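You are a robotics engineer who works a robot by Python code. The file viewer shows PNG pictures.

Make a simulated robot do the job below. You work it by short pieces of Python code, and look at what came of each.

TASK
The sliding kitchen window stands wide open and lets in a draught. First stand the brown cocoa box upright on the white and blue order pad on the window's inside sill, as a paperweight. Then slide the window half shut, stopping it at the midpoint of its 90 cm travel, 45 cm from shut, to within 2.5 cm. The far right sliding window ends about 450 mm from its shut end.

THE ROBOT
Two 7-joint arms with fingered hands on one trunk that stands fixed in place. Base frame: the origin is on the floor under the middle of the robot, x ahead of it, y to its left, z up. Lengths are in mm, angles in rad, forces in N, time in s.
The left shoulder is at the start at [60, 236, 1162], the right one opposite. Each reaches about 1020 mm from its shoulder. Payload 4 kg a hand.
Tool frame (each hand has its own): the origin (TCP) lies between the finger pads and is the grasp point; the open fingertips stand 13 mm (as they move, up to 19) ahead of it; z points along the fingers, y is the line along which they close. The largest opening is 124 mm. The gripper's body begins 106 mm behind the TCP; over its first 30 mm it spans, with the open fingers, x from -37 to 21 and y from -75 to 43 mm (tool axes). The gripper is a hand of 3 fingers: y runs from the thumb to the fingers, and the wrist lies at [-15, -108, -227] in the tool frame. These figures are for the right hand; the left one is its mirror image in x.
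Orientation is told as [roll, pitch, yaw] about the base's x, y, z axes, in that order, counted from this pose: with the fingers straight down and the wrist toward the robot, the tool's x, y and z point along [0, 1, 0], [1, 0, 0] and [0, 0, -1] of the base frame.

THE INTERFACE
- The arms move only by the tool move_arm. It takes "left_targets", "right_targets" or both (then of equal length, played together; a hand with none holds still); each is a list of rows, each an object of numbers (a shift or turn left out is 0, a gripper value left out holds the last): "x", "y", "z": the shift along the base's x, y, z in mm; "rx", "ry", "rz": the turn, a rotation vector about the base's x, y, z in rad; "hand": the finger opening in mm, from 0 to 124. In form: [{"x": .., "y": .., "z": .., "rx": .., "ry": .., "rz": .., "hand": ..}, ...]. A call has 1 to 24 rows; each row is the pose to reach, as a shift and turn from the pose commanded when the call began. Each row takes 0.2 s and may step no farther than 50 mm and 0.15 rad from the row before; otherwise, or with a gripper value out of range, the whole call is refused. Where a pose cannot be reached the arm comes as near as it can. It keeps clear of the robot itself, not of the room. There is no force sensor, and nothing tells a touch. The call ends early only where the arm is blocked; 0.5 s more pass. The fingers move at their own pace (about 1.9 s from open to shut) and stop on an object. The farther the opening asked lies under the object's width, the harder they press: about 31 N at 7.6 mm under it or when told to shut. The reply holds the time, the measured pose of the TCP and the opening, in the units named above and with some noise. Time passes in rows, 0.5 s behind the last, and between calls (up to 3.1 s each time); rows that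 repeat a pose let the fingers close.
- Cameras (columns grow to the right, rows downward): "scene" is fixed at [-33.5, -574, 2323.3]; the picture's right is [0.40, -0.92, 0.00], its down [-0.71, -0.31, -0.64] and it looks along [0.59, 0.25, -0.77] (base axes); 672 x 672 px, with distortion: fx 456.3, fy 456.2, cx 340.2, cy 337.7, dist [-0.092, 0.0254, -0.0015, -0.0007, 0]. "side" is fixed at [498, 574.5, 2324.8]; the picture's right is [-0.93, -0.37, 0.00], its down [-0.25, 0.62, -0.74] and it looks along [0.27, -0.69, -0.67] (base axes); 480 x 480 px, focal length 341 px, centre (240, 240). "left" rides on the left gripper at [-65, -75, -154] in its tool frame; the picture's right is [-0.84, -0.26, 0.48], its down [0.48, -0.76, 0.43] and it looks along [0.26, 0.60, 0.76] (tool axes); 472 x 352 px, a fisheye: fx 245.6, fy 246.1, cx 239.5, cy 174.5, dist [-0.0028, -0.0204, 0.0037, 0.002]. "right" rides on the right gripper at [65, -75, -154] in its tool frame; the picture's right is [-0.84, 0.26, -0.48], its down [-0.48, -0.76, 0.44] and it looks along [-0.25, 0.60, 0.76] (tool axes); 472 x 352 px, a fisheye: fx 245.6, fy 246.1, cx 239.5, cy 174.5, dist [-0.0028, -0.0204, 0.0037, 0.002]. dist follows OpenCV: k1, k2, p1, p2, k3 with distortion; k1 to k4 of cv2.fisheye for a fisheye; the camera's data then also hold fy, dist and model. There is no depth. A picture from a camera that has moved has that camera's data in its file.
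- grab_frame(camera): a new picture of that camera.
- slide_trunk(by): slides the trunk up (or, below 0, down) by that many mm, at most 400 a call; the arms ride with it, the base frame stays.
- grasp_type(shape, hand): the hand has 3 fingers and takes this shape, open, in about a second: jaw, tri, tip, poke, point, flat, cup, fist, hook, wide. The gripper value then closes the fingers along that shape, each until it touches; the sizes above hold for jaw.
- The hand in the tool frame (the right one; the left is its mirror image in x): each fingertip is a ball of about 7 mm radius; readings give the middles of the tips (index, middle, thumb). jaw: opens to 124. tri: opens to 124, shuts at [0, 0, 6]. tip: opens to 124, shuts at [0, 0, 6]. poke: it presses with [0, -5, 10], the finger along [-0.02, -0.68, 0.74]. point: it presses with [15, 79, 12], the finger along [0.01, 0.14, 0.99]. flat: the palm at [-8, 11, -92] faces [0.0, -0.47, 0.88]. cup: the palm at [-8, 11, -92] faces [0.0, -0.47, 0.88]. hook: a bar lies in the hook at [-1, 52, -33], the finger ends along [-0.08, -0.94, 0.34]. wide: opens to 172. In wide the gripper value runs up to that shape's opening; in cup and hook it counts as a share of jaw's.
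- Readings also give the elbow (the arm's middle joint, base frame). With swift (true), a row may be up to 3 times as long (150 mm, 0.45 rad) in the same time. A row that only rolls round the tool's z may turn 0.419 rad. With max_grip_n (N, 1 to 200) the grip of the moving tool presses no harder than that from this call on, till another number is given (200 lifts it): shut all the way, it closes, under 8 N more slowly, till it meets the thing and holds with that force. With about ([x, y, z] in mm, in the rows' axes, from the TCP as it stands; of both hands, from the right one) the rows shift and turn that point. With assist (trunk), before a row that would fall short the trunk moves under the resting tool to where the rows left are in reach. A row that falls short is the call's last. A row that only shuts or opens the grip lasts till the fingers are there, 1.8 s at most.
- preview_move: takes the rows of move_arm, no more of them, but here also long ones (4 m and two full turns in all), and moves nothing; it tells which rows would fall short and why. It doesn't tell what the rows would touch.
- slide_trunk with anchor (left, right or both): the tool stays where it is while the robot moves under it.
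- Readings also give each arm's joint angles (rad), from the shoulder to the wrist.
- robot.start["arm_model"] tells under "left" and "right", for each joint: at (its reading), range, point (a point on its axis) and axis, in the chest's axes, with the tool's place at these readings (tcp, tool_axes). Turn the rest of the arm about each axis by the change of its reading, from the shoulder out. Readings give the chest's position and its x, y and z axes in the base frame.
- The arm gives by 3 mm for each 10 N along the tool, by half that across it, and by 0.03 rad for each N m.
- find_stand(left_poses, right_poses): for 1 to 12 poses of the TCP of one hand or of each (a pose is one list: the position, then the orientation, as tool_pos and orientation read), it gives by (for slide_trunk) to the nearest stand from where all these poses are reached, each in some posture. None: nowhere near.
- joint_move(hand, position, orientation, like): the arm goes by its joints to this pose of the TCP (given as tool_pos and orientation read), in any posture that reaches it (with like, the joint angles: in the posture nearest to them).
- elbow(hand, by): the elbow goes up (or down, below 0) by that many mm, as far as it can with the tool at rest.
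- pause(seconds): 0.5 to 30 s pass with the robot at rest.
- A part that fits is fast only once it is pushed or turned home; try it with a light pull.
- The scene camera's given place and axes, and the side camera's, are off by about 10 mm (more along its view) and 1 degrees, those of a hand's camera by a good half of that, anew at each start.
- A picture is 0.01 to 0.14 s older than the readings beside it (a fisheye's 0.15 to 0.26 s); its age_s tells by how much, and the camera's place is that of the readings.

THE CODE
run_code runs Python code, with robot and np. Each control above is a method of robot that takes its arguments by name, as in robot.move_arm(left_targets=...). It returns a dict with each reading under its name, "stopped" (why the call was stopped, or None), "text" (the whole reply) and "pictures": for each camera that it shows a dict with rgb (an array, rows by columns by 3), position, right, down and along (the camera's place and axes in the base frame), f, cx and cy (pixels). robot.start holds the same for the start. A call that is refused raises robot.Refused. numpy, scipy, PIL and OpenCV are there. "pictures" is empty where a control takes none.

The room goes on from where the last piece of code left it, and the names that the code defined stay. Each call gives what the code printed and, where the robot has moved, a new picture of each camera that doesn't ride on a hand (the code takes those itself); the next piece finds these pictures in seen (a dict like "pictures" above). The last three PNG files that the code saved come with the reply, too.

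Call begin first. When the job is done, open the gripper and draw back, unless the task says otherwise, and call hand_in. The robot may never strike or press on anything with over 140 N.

Request:
begin()

```text
The code runs in /workdir/runs/start0.
time: 0.0
left_tool_pos: [359.8, -14.4, 1594.4]
left_orientation: [-0.001, -0.001, 0.001]
left_gripper_width: 123.8
left_shape: jaw
left_fingertips: [[-7.9, 69.7, 5.1], [9.3, 68.8, 5.2], [-0.2, -68.5, 2.1]]
left_joint angles: [-1.499, 0.325, -0.545, 0.906, -0.56, 1.789, 0.7]
left_elbow: [92.3, 213.8, 1557.7]
right_tool_pos: [264.6, -352.4, 1594.5]
right_orientation: [0.001, 0.0, 0.0]
right_gripper_width: 123.6
right_shape: jaw
right_fingertips: [[8.2, 69.4, 5.2], [-9.6, 68.8, 5.3], [0.0, -68.5, 2.1]]
right_joint angles: [0.29, -0.452, 0.351, 1.197, -0.178, 1.721, -0.126]
right_elbow: [-70.6, -312.9, 1531.8]
trunk travel left (down, up): [-525.0, 65.0]
chest position: [-0.4, -1.7, 1162.3]
chest axes: [[1.0, 0.0, -0.0002], [0.0, 1.0, 0.0007], [0.0002, -0.0007, 1.0]]
at 0 s; pictures: scene, side
```

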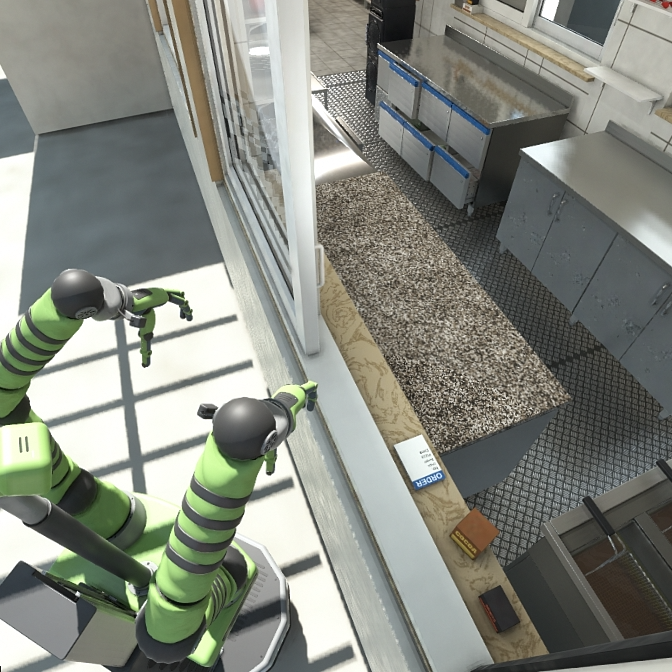

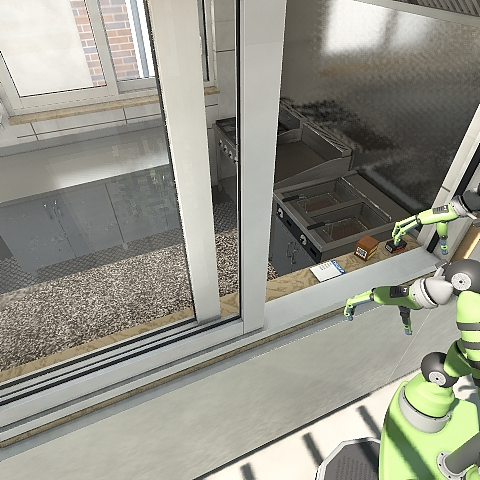

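```python
import json, cv2
from PIL import Image
s=robot.start
for k,v in s.items():
    if k not in('pictures','text'): print(k,v)
for c,p in s['pictures'].items():
    print(c,{k:(v if k!='rgb' else v.shape) for k,v in p.items()})
def save(p,name,sc=1,box=None):
    im=Image.fromarray(p['rgb'] if isinstance(p,dict) else p)
    if box: im=im.crop(box)
    if sc!=1: im=im.resize((int(im.width*sc),int(im.height*sc)),Image.LANCZOS)
    im.save(name)
L=robot.grab_frame(camera='left'); R=robot.grab_frame(camera='right')
print(L.keys()); print(L['text'])
pl=L['pictures']['left'];pr=R['pictures']['right']
print({k:v for k,v in pr.items() if k!='rgb'})
save(pl,'l.png',2);save(pr,'r.png',2)
save(s['pictures']['scene'],'s.png',3.5,(370,400,600,672))
```

```text
stopped None
time 0.0
left_tool_pos [359.8, -14.4, 1594.4]
left_orientation [-0.001, -0.001, 0.001]
left_gripper_width 123.8
left_shape jaw
left_fingertips [[-7.9, 69.7, 5.1], [9.3, 68.8, 5.2], [-0.2, -68.5, 2.1]]
left_joint angles [-1.499, 0.325, -0.545, 0.906, -0.56, 1.789, 0.7]
left_elbow [92.3, 213.8, 1557.7]
right_tool_pos [264.6, -352.4, 1594.5]
right_orientation [0.001, 0.0, 0.0]
right_gripper_width 123.6
right_shape jaw
right_fingertips [[8.2, 69.4, 5.2], [-9.6, 68.8, 5.3], [0.0, -68.5, 2.1]]
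right_joint angles [0.29, -0.452, 0.351, 1.197, -0.178, 1.721, -0.126]
right_elbow [-70.6, -312.9, 1531.8]
trunk travel left (down, up) [-525.0, 65.0]
chest position [-0.4, -1.7, 1162.3]
chest axes [[1.0, 0.0, -0.0002], [0.0, 1.0, 0.0007], [0.0002, -0.0007, 1.0]]
arm_model {'left': {'at': [-1.49854, 0.32428, -0.54507, 0.90583, -0.56043, 1.78844, 0.69935], 'range': [[-2.25147, 2.25147], [-1.46608, 2.05949], [-2.56563, 2.56563], [0.03491, 2.56563], [-2.86234, 2.86234], [-2.00713, 2.00713], [-3.00197, 3.00197]], 'point': [[59.8, 177.3, -161.5], [59.7, 236.4, 0.1], [62.5, 239.6, 119.3], [91.4, 215.1, 397.8], [133.7, 161.3, 502.6], [251.6, 3.0, 660.2], [293.8, 3.0, 604.4]], 'axis': [[-0.0002, 0.3435, 0.9392], [0.9974, 0.0678, -0.0246], [-0.0228, -0.0273, -0.9994], [0.8174, 0.5751, -0.0343], [-0.4671, 0.6266, -0.6239], [0.513, 0.7667, 0.386], [-0.6023, 0.0011, 0.7982]], 'slides': [False, False, False, False, False, False, False], 'tcp': [359.4, -12.4, 433.6], 'tool_axes': [[-0.0011, 1.0, -0.0023], [1.0, 0.0011, 0.0007], [0.0007, -0.0023, -1.0]]}, 'right': {'at': [0.2899, -0.45274, 0.35081, 1.19799, -0.17733, 1.72159, -0.12566], 'range': [[-2.25147, 2.25147], [-1.46608, 2.05949], [-2.56563, 2.56563], [0.03491, 2.56563], [-2.86234, 2.86234], [-2.00713, 2.00713], [-3.00197, 3.00197]], 'point': [[59.8, -175.9, -161.2], [59.7, -234.8, 0.5], [9.7, -257.5, 106.3], [-71.4, -312.7, 369.7], [-17.4, -333.5, 480.7], [157.4, -364.7, 660.3], [199.6, -364.7, 604.5]], 'axis': [[0.0002, 0.3423, -0.9396], [0.2859, 0.9004, 0.328], [-0.4194, -0.1903, 0.8877], [-0.0276, 0.98, 0.197], [0.6923, -0.1234, 0.711], [0.1, 0.9922, 0.0748], [0.6026, -0.0006, -0.7981]], 'slides': [False, False, False, False, False, False, False], 'tcp': [265.2, -349.7, 433.7], 'tool_axes': [[0.0001, 1.0, -0.0007], [1.0, -0.0001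, 0.0009], [0.0009, -0.0007, -1.0]]}}
scene {'position': array([ -33.5, -574. , 2323.3]), 'right': array([ 0.3983, -0.9172,  0.    ]), 'down': array([-0.7051, -0.3062, -0.6396]), 'along': array([ 0.5867,  0.2548, -0.7687]), 'f': 456.3, 'cx': 340.2, 'cy': 337.7, 'fy': 456.2, 'dist': array([-0.092 ,  0.0254, -0.0015, -0.0007,  0.    ]), 'model': 'radial', 'age_s': 0.055, 'rgb': (672, 672, 3)}
right {'position': array([ 190.8, -286.7, 1747.6]), 'right': array([ 0.2569, -0.8372,  0.4828]), 'down': array([-0.7597, -0.4838, -0.4346]), 'along': array([ 0.5974, -0.2552, -0.7603]), 'f': 245.6, 'cx': 239.5, 'cy': 174.5, 'fy': 246.1, 'dist': array([-0.0028, -0.0204,  0.0037,  0.002 ]), 'model': 'fisheye', 'age_s': 0.241, 'rgb': (352, 472, 3)}
left {'position': array([ 284.2,  -80.3, 1749.8]), 'right': array([-0.2545, -0.8382, -0.4824]), 'down': array([-0.7597,  0.4819, -0.4366]), 'along': array([ 0.5985,  0.2554, -0.7593]), 'f': 245.6, 'cx': 239.5, 'cy': 174.5, 'fy': 246.1, 'dist': array([-0.0028, -0.0204,  0.0037,  0.002 ]), 'model': 'fisheye', 'age_s': 0.199, 'rgb': (352, 472, 3)}
side {'position': array([ 498. ,  574.5, 2324.8]), 'right': array([-0.9293, -0.3692,  0.    ]), 'down': array([-0.2474,  0.6228, -0.7422]), 'along': array([ 0.274 , -0.6898, -0.6702]), 'f': 340.8, 'cx': 240.0, 'cy': 240.0, 'age_s': 0.073, 'rgb': (480, 480, 3)}
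dict_keys(['stopped', 'text', 'taken', 'pictures'])
taken
{'position': array([ 190.8, -286.7, 1747.6]), 'right': array([ 0.2569, -0.8372,  0.4828]), 'down': array([-0.7597, -0.4838, -0.4346]), 'along': array([ 0.5974, -0.2552, -0.7603]), 'f': 245.6, 'cx': 239.5, 'cy': 174.5, 'fy': 246.1, 'dist': array([-0.0028, -0.0204,  0.0037,  0.002 ]), 'model': 'fisheye', 'age_s': 0.241}
at 0 s; pictures: l.png, r.png, s.png
```

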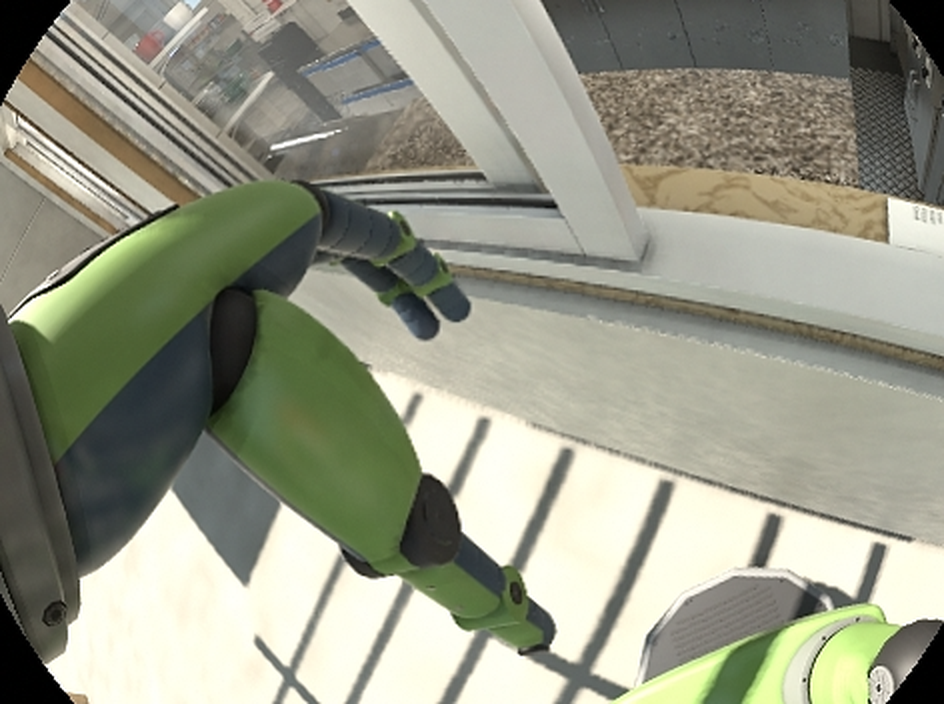

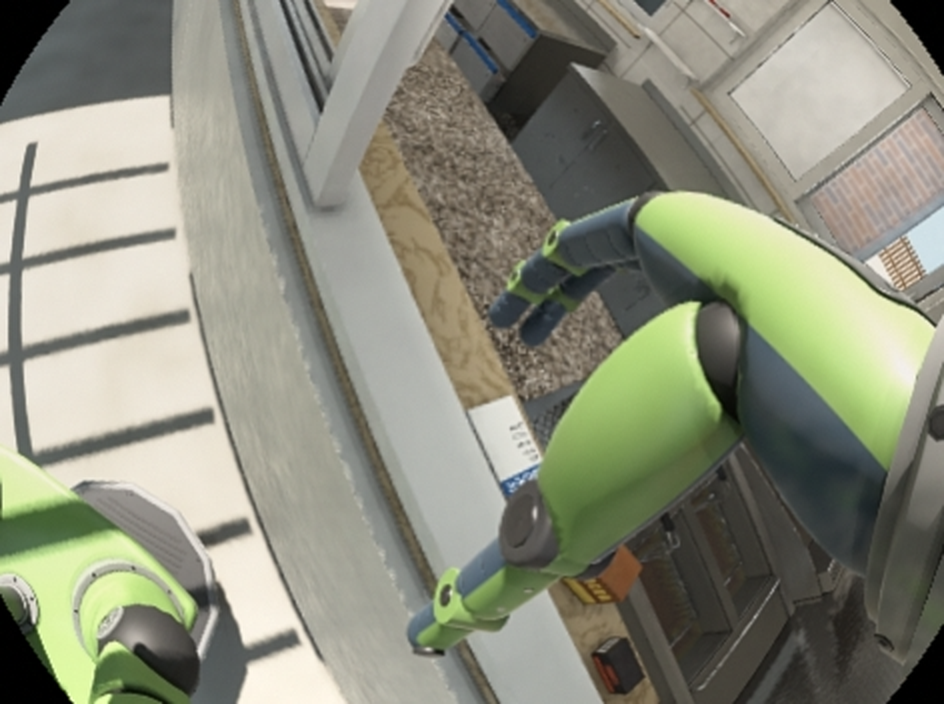

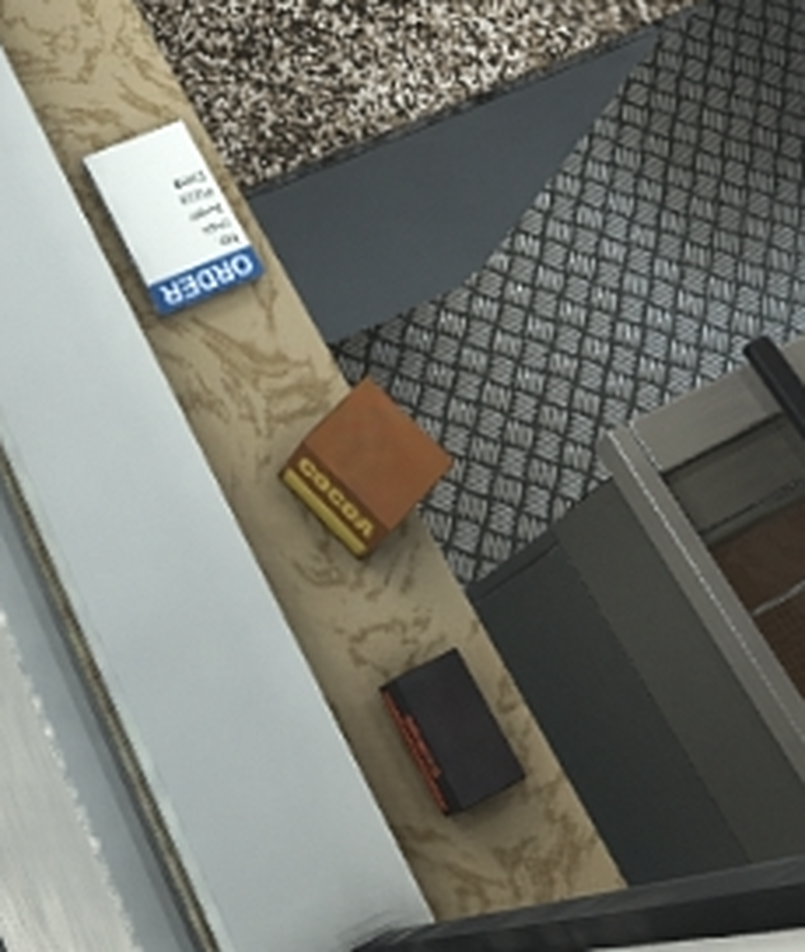

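```python
save(s['pictures']['side'],'a.png',5,(290,200,480,320))
save(s['pictures']['scene'],'b.png',4,(230,180,420,420))
save(s['pictures']['side'],'c.png',5,(150,220,330,380))
```

```text
at 0 s; pictures: a.png, b.png, c.png
```

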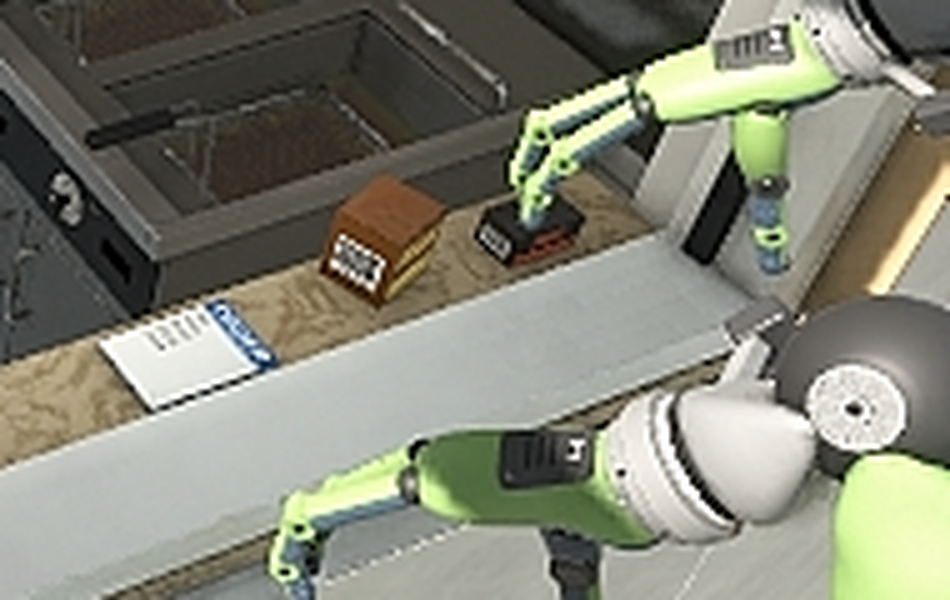

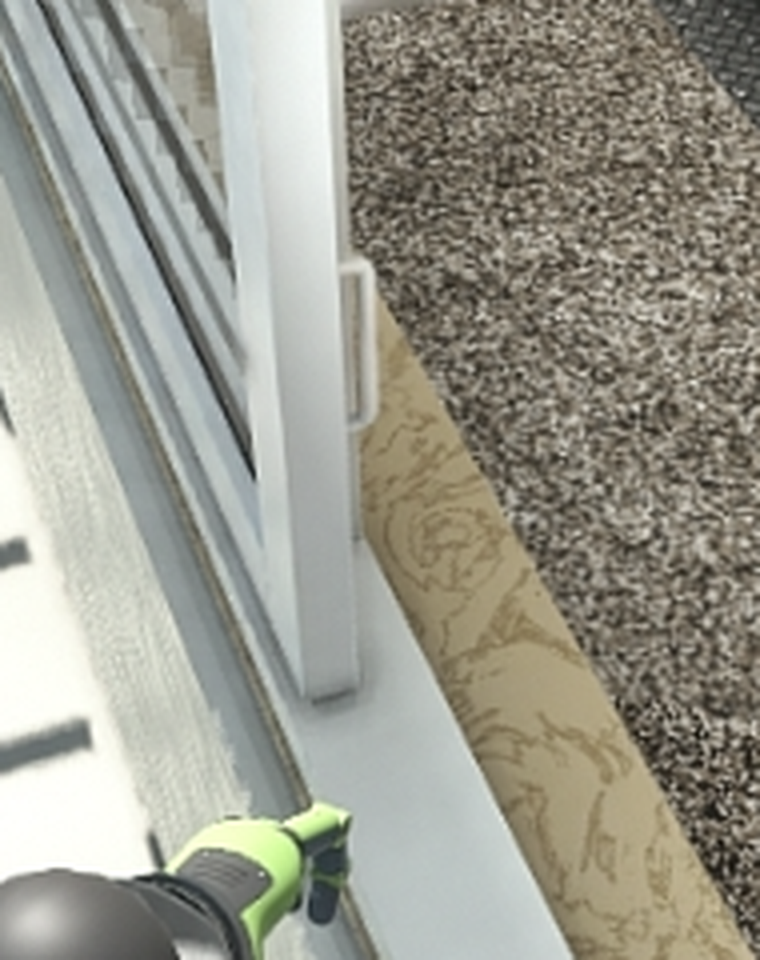

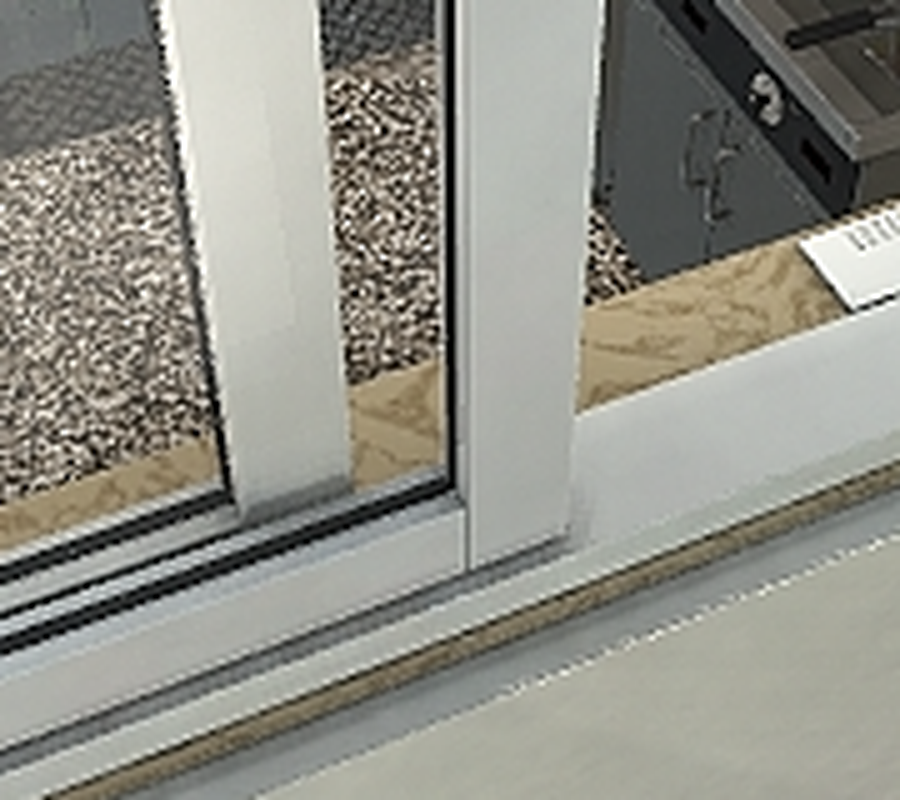

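```python
def ray(p,u,v):
    f=p['f'];fy=p.get('fy',f)
    K=np.array([[f,0,p['cx']],[0,fy,p['cy']],[0,0,1.]])
    pt=np.array([[[u,v]]],float)
    m=p.get('model')
    if m=='fisheye':
        xd=(u-p['cx'])/f; yd=(v-p['cy'])/fy; rd=np.hypot(xd,yd); k=p['dist']; th=rd
        for _ in range(30):
            th=rd/(1+k[0]*th**2+k[1]*th**4+k[2]*th**6+k[3]*th**8)
        d=np.array([np.sin(th)*xd/max(rd,1e-9),np.sin(th)*yd/max(rd,1e-9),np.cos(th)])
    elif m=='radial':
        x,y=cv2.undistortPoints(pt,K,np.array(p['dist']))[0,0]; d=np.array([x,y,1])
    else: d=np.array([(u-p['cx'])/f,(v-p['cy'])/fy,1])
    d=d[0]*np.array(p['right'])+d[1]*np.array(p['down'])+d[2]*np.array(p['along'])
    return np.array(p['position'],float),d/np.linalg.norm(d)
def proj(p,P):
    q=np.array(P,float)-p['position']; x,y,z=q@p['right'],q@p['down'],q@p['along']
    f=p['f'];fy=p.get('fy',f);m=p.get('model')
    if m=='fisheye':
        r=np.hypot(x,y);th=np.arctan2(r,z);k=p['dist'];td=th*(1+k[0]*th**2+k[1]*th**4+k[2]*th**6+k[3]*th**8)
        a,b=td*x/r,td*y/r
    elif m=='radial':
        a,b=x/z,y/z;k1,k2,p1,p2,k3=p['dist'];r2=a*a+b*b;g=1+k1*r2+k2*r2**2+k3*r2**3
        a,b=a*g+2*p1*a*b+p2*(r2+2*a*a),b*g+p1*(r2+2*b*b)+2*p2*a*b
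    else:a,b=x/z,y/z
    return np.array([p['cx']+f*a,p['cy']+fy*b])
def tri(*obs):
    A=np.zeros((3,3));b=np.zeros(3);rs=[]
    for p,u,v in obs:
        o,d=ray(p,u,v);M=np.eye(3)-np.outer(d,d);A+=M;b+=M@o;rs.append((o,M))
    P=np.linalg.solve(A,b)
    return P.round(1),[round(float(np.linalg.norm(M@(P-o))),1) for o,M in rs]
def onpl(p,u,v,ax,val):
    o,d=ray(p,u,v);return (o+d*(val-o[ax])/d[ax]).round(1)
S0=s['pictures']['scene'];D0=s['pictures']['side']
def sc(u,v):return (S0,370+u/3.5-.5,400+v/3.5-.5)
def sa(u,v):return (D0,290+u/5-.5,200+v/5-.5)
def sb(u,v):return (S0,230+u/4-.5,180+v/4-.5)
def sd(u,v):return (D0,150+u/5-.5,220+v/5-.5)
print('pad far-left',tri(sc(182,121),sa(99,341),(pr,512/2,396/2)))
print('pad near-left',tri(sc(84,158),sa(150,409),(pr,468/2,411/2),(pl,889/2,242/2)))
print('pad far-right',tri(sc(265,273),sa(222,300)))
print('pad near-right',tri(sc(160,315),sa(277,366)))
print('box top far left',tri(sc(369,378),sa(333,220)))
print('box top far right',tri(sc(454,462),sa(386,175)))
print('box top near right',tri(sc(384,533),sa(447,209)))
print('box top near left',tri(sc(298,450),sa(394,257)))
print('box bottom near left',tri(sc(278,474),sa(378,306)))
print('stile outer base',tri(sb(305,698),sd(568,535),(pl,641/2,260/2),(pr,316/2,205/2)))
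print('fingertip R', tri((S0,312,408),sa(535,215)))
```

```text
pad far-left (array([ 599.2, -546.7, 1180.5]), [8.6, 1.8, 9.3])
pad near-left (array([ 538.6, -486.2, 1181.4]), [8.2, 5.3, 9.0, 4.0])
pad far-right (array([ 506. , -637.6, 1183.9]), [2.4, 2.4])
pad near-right (array([ 445.1, -574.7, 1181.2]), [2.8, 2.8])
box top far left (array([ 429.6, -720.1, 1243.7]), [4.5, 4.5])
box top far right (array([ 391. , -784.4, 1258.4]), [3.0, 3.0])
box top near right (array([ 331.3, -752.9, 1259.1]), [0.8, 0.8])
box top near left (array([ 368. , -689.6, 1241.1]), [1.0, 1.0])
box bottom near left (array([ 368.2, -687.1, 1180.3]), [2.0, 2.0])
stile outer base (array([ 692.9, -150.4, 1221.2]), [14.7, 8.6, 9.2, 9.5])
fingertip R (array([ 337.6, -350.8, 1598.2]), [7.4, 7.4])
at 0 s; pictures: none, as the robot has not moved
```

```python
for nm,z,pts in [('sill far',1180,[sc(138,0),sc(240,185),sc(335,360),sc(470,595),sc(626,885),sb(380,290),sb(600,660)]),
   ('frame inner',1215,[sc(0,45),sc(150,365),sc(300,650),sc(434,920),sb(362,540),sb(575,955)]),
   ('frame inner side',1215,[sa(0,470),sa(300,360),sa(660,230),sd(580,412)]),
   ('sill far side',1180,[sa(0,370),sa(300,278),sd(585,305),sd(350,388),sd(0,512)]),
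   ]:
    P=np.array([onpl(*o,2,z) for o in pts]);print(nm,P[:,:2].tolist())
    c=P[:,:2].mean(0);d=np.linalg.svd(P[:,:2]-c)[2][0];d*=np.sign(d[0]);print(np.degrees(np.arctan2(d[1],d[0])),c@np.array([d[1],-d[0]]))
save(s['pictures']['scene'],'a.png',5,(440,560,672,672))
save(s['pictures']['side'],'b.png',5,(370,100,480,300))
save(s['pictures']['side'],'c.png',2)
```

```text
sill far [[702.6, -474.7], [572.7, -601.1], [465.2, -704.5], [341.5, -830.5], [208.7, -957.3], [1211.2, 32.8], [863.4, -322.6]]
44.5703965007947 830.260983265275
frame inner [[596.3, -389.6], [396.2, -580.6], [255.7, -728.0], [141.0, -841.9], [877.2, -105.8], [582.9, -405.9]]
44.89384344013894 695.4943270722268
frame inner side [[639.3, -336.3], [426.7, -553.4], [132.1, -851.2], [717.9, -258.6]]
45.37229583265492 692.058626135595
sill far side [[674.7, -476.4], [440.1, -696.9], [758.1, -398.4], [913.6, -237.0], [1120.4, -21.9]]
44.83238418785673 810.5425520501088
at 0 s; pictures: a.png, b.png, c.png
```

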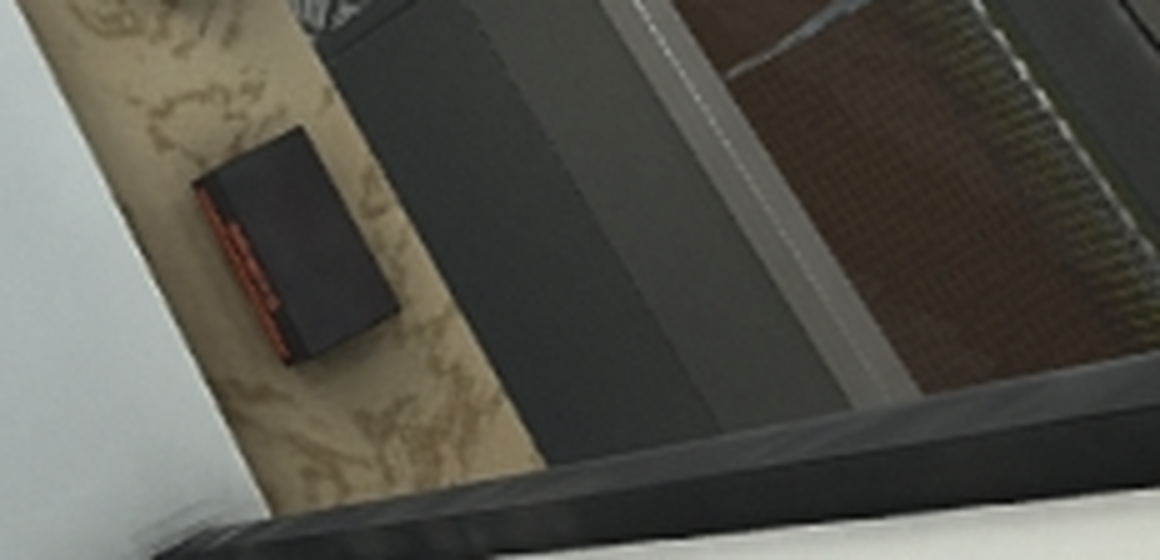

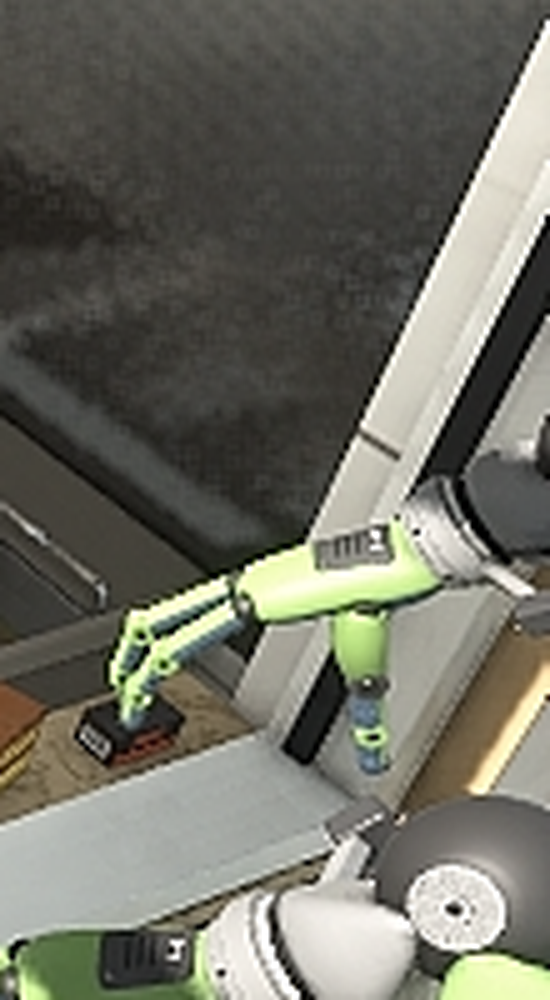

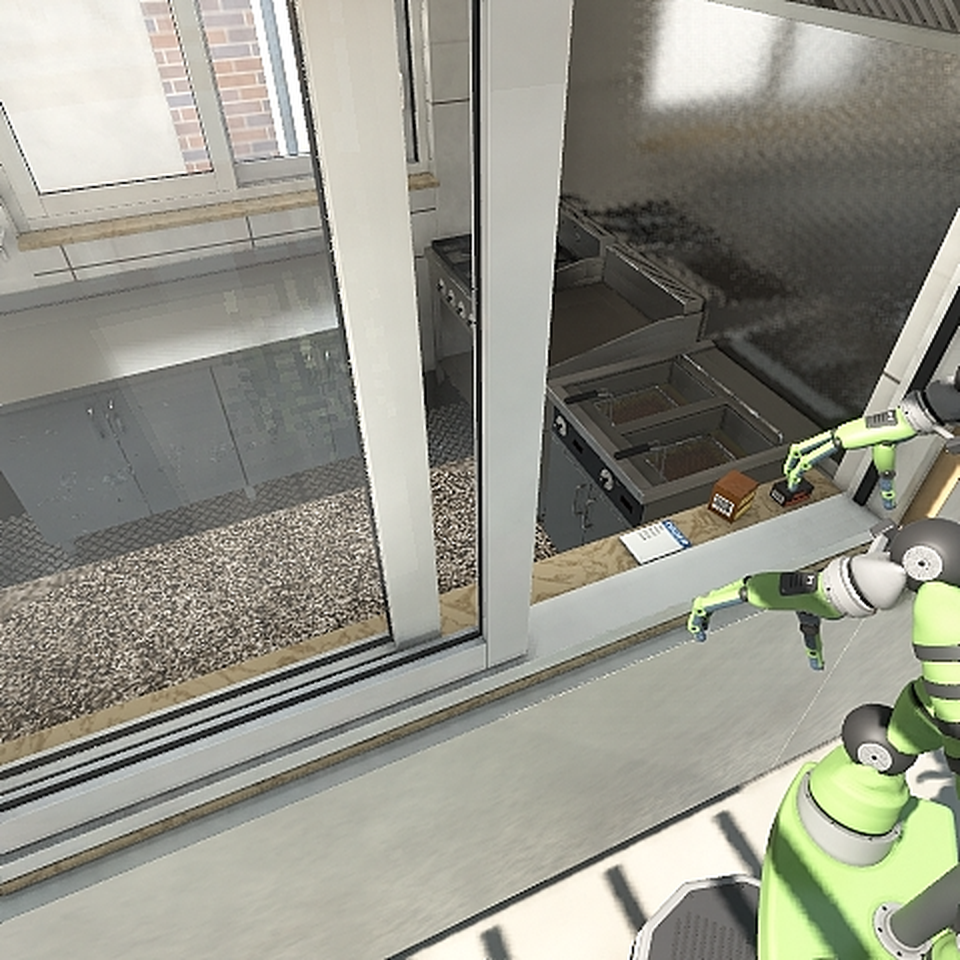

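```python
from scipy.spatial.transform import Rotation as Ro
R0=np.array([[0,1,0],[1,0,0],[0,0,-1.]]).T
def o2R(o): return Ro.from_euler('xyz',o).as_matrix()@R0
def R2o(R): return Ro.from_matrix(R@R0.T).as_euler('xyz')
q=2**-.5
def W(P): P=np.array(P,float); return np.array([(P[0]+P[1])*q,(P[0]-P[1])*q,P[2]]).round(1)
def B(a,n,z): return np.array([(a+n)*q,(a-n)*q,z])
last=dict(s)
cmd={h:(np.array(s[h+'_tool_pos']),o2R([0,0,0])) for h in('left','right')}
def show(r,h='right'):
    print('t',r.get('time'),'stopped',r['stopped'],'pos',r[h+'_tool_pos'],'W',W(r[h+'_tool_pos']),'ori',r[h+'_orientation'],'grip',r[h+'_gripper_width'],'elbow W',W(r[h+'_elbow']),'q',r[h+'_joint angles'],'chest',r['chest position'])
def rows_to(P,R,h='right',step=35,rstep=0.1,hand=None):
    P0,Rc=cmd[h]; d=np.array(P,float)-P0; rv=Ro.from_matrix(R@Rc.T).as_rotvec()
    n=int(max(1,np.ceil(np.linalg.norm(d)/step),np.ceil(np.linalg.norm(rv)/rstep)))
    rows=[]
    for i in range(1,n+1):
        t=i/n; row=dict(zip(['x','y','z','rx','ry','rz'],[float(v) for v in np.r_[d*t,rv*t]]))
        if hand is not None: row['hand']=hand
        rows.append(row)
    return rows
def go(P,R=None,h='right',step=35,rstep=0.1,hand=None,verbose=True,**kw):
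    global last
    if R is None: R=cmd[h][1]
    P=np.array(P,float)
    while True:
        rows=rows_to(P,R,h,step,rstep,hand); part=rows[:24]
        r=robot.move_arm(**{h+'_targets':part},**kw); last=r
        e=part[-1]
        cmd[h]=(cmd[h][0]+np.array([e['x'],e['y'],e['z']]),Ro.from_rotvec([e['rx'],e['ry'],e['rz']]).as_matrix()@cmd[h][1])
        err=np.linalg.norm(cmd[h][0]-r[h+'_tool_pos'])
        if r['stopped'] or err>15:
            print('!!!',r['text']); sync(r,h); break
        if len(rows)<=24: break
    if verbose: show(r,h)
    return r
def sync(r,h='right'): cmd[h]=(np.array(r[h+'_tool_pos']),o2R(r[h+'_orientation']))
def prev(P,R,h='right'):
    print(robot.preview_move(**{h+'_targets':rows_to(P,R,h,60,0.2)[-24:]})['text'])
pics={}
def snap(name,cam='right',sc=2,saveit=True):
    p=robot.grab_frame(camera=cam)['pictures'][cam]; pics[name]=p
    if saveit: save(p,name+'.png',sc)
    return p
Rt=o2R([0,0,np.radians(-27)])
prev([330,-560,1480],Rt)
print(robot.find_stand(right_poses=[[380,-737,1225,0,0,-0.47],[522,-561,1230,0,0,-0.785],[380,-737,1350,0,0,-0.47]])['text'])
```

```text
every row is in reach
right fingertips at the last pose, as now bent (base frame): [[396.0, -583.0, 1476.0], [388.0, -598.0, 1476.0], [270.0, -527.0, 1479.0]]
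by: 0.0
at 0 s; pictures: scene, side
```

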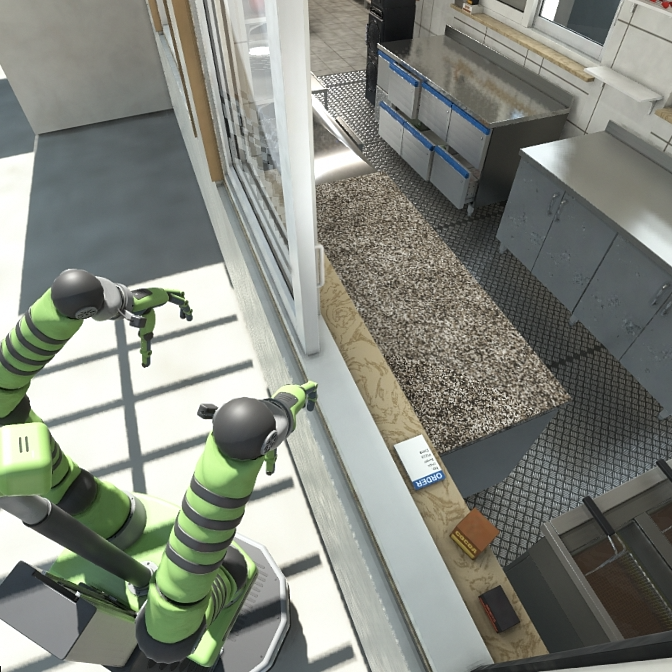

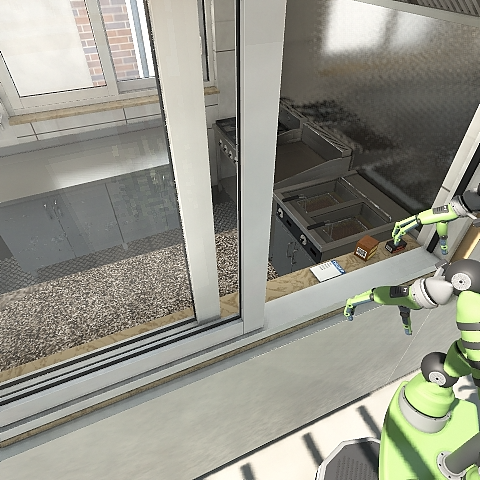

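```python
r=go(B(-270,640,1400),o2R([0,0,np.radians(-45)]))
snap('v1')
```

```text
t 3.6 stopped None pos [262.9, -642.0, 1401.6] W [-268.1  639.9 1401.6] ori [0.004, -0.003, -0.784] grip 123.7 elbow W [-265.4  169.7 1533.4] q [0.489, -0.459, -0.209, 1.618, -0.358, 1.08, -0.007] chest [-0.4, -2.0, 1162.3]
at 4 s; pictures: scene, side, v1.png
```

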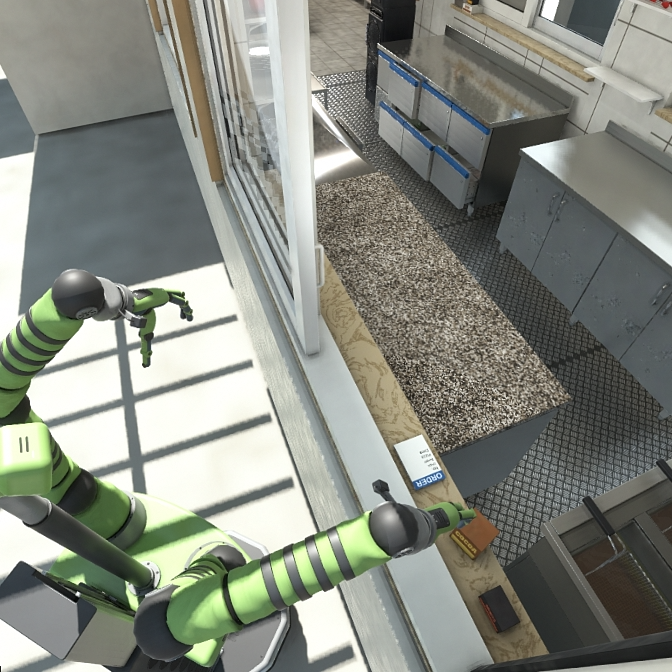

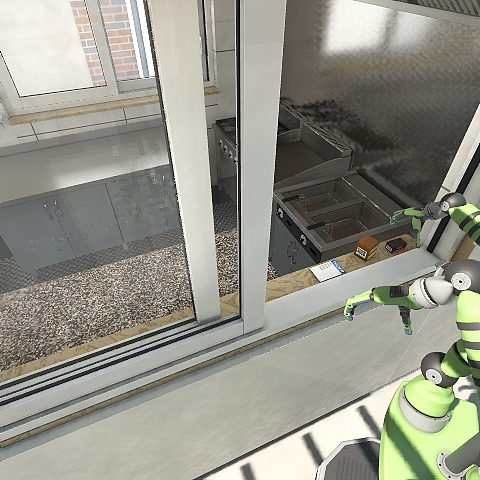

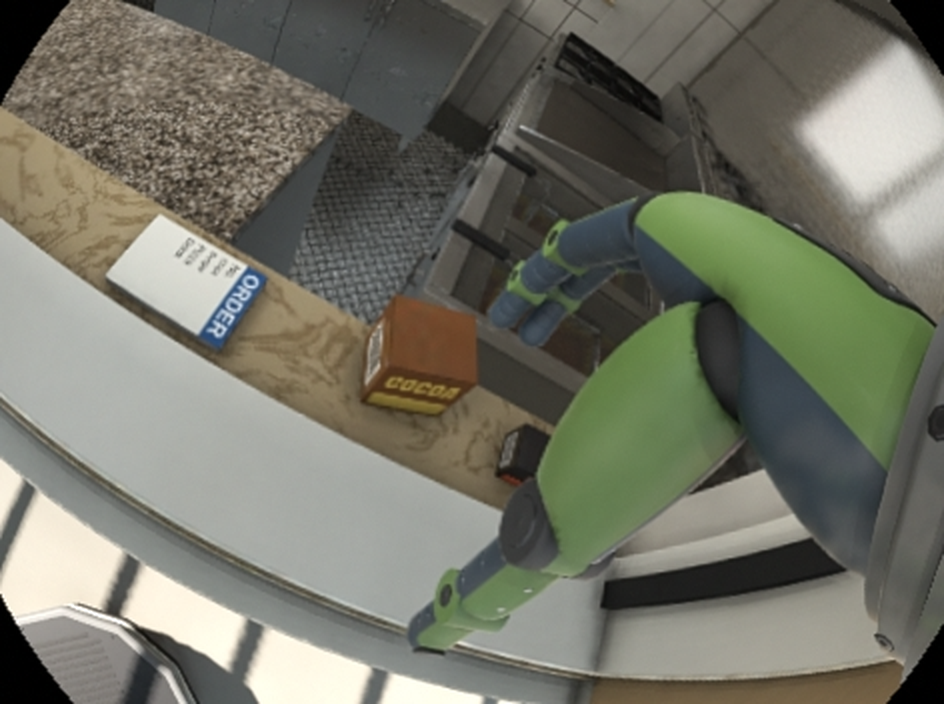

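```python
poses={'v1':(np.array(r['right_tool_pos']),o2R(r['right_orientation']))}
def view(name,P,R,**kw):
    r=go(P,R,**kw); robot.pause(seconds=0.5); snap(name); poses[name]=(np.array(r['right_tool_pos']),o2R(r['right_orientation']))
view('v2',B(-255,790,1360),o2R([0,0,np.radians(-27)]))
view('v3',B(-60,760,1340),o2R([0,0,np.radians(-45)]))
view('v4',B(-130,660,1340),o2R([0,0,np.radians(-80)]))
```

```text
t 5.3 stopped None pos [379.6, -738.0, 1361.6] W [-253.4  790.3 1361.6] ori [0.002, -0.001, -0.471] grip 123.7 elbow W [-232.   328.3 1526.6] q [0.312, -0.04, -0.586, 1.26, 0.087, 1.065, -0.553] chest [-0.6, -1.1, 1160.9]
t 7.6 stopped None pos [497.1, -581.4, 1342.9] W [ -59.6  762.6 1342.9] ori [-0.002, 0.002, -0.788] grip 123.7 elbow W [-224.   316.2 1536.1] q [0.206, -0.086, -0.115, 1.546, -0.66, 0.997, 0.546] chest [-0.4, -0.9, 1160.9]
t 10.0 stopped None pos [376.9, -559.9, 1341.0] W [-129.4  662.4 1341. ] ori [0.005, -0.006, -1.396] grip 123.7 elbow W [-256.6  235.  1537.7] q [0.291, -0.298, 0.044, 1.799, -0.934, 1.293, 1.232] chest [-0.7, -0.7, 1160.9]
at 10 s; pictures: scene, side, v2.png, v3.png, v4.png
```

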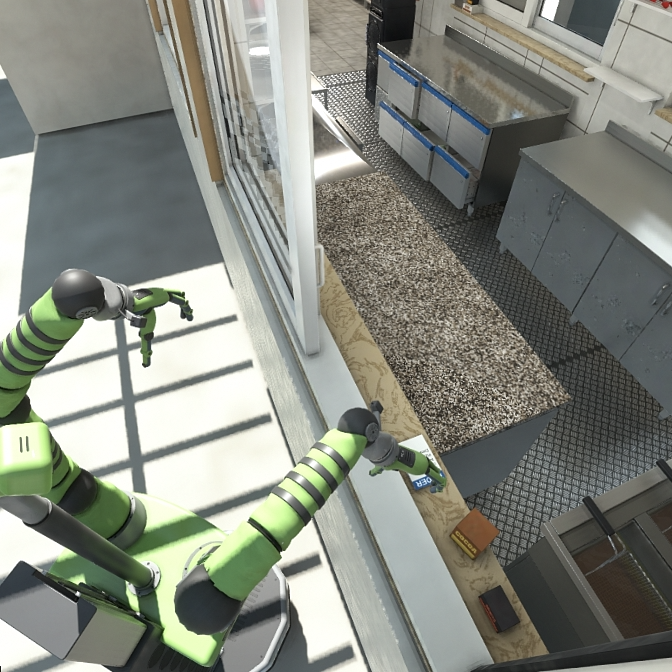

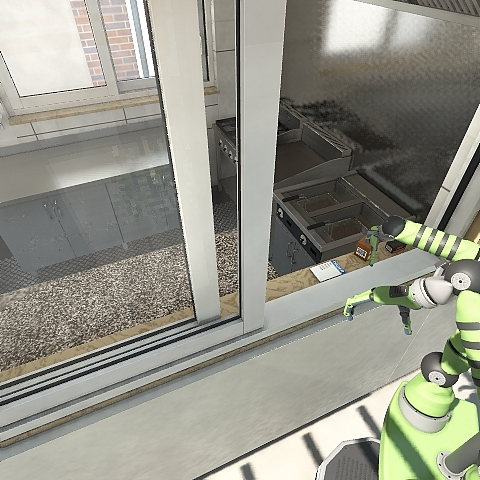

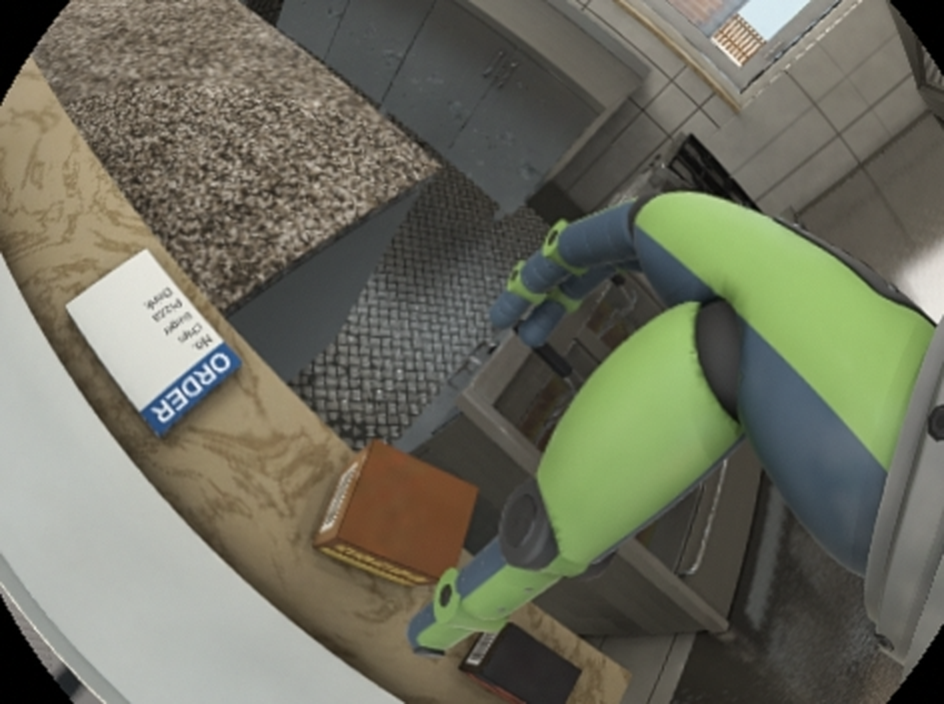

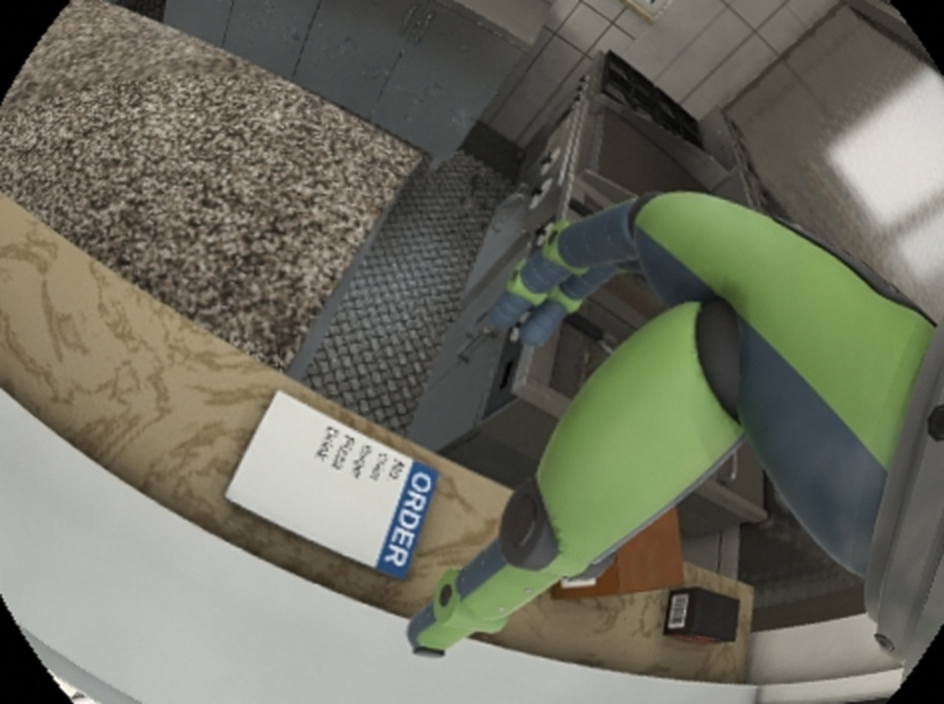

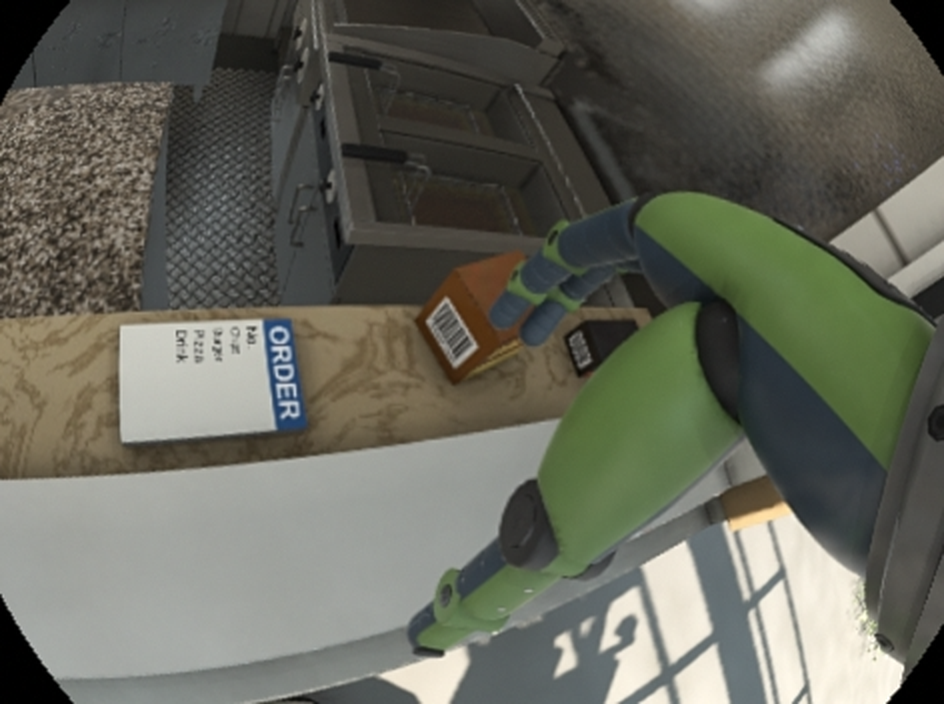

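```python
from PIL import ImageDraw
def zoom(p,box,sc=5,grid=10,marks=None):
    im=Image.fromarray(p['rgb']).crop(box); im=im.resize((im.width*sc,im.height*sc),Image.BICUBIC)
    d=ImageDraw.Draw(im)
    for u in range((box[0]//grid+1)*grid,box[2],grid):
        x=(u-box[0]+.5)*sc; d.line([x,0,x,6],fill='yellow'); 
        if u%(2*grid)==0:d.text((x-8,7),str(u),fill='yellow')
    for v in range((box[1]//grid+1)*grid,box[3],grid):
        y=(v-box[1]+.5)*sc; d.line([0,y,6,y],fill='yellow'); 
        if v%(2*grid)==0:d.text((8,y-5),str(v),fill='yellow')
    if marks is not None:
        for m in marks:
            x=(m[0]-box[0]+.5)*sc;y=(m[1]-box[1]+.5)*sc; d.ellipse([x-2,y-2,x+2,y+2],outline='red',fill='red')
    return im
zoom(pics['v1'],(45,95,285,255)).save('a.png')
zoom(pics['v2'],(25,115,305,352),4).save('b.png')
zoom(pics['v4'],(50,110,310,240)).save('c.png')
```

```text
at 10 s; pictures: a.png, b.png, c.png
```

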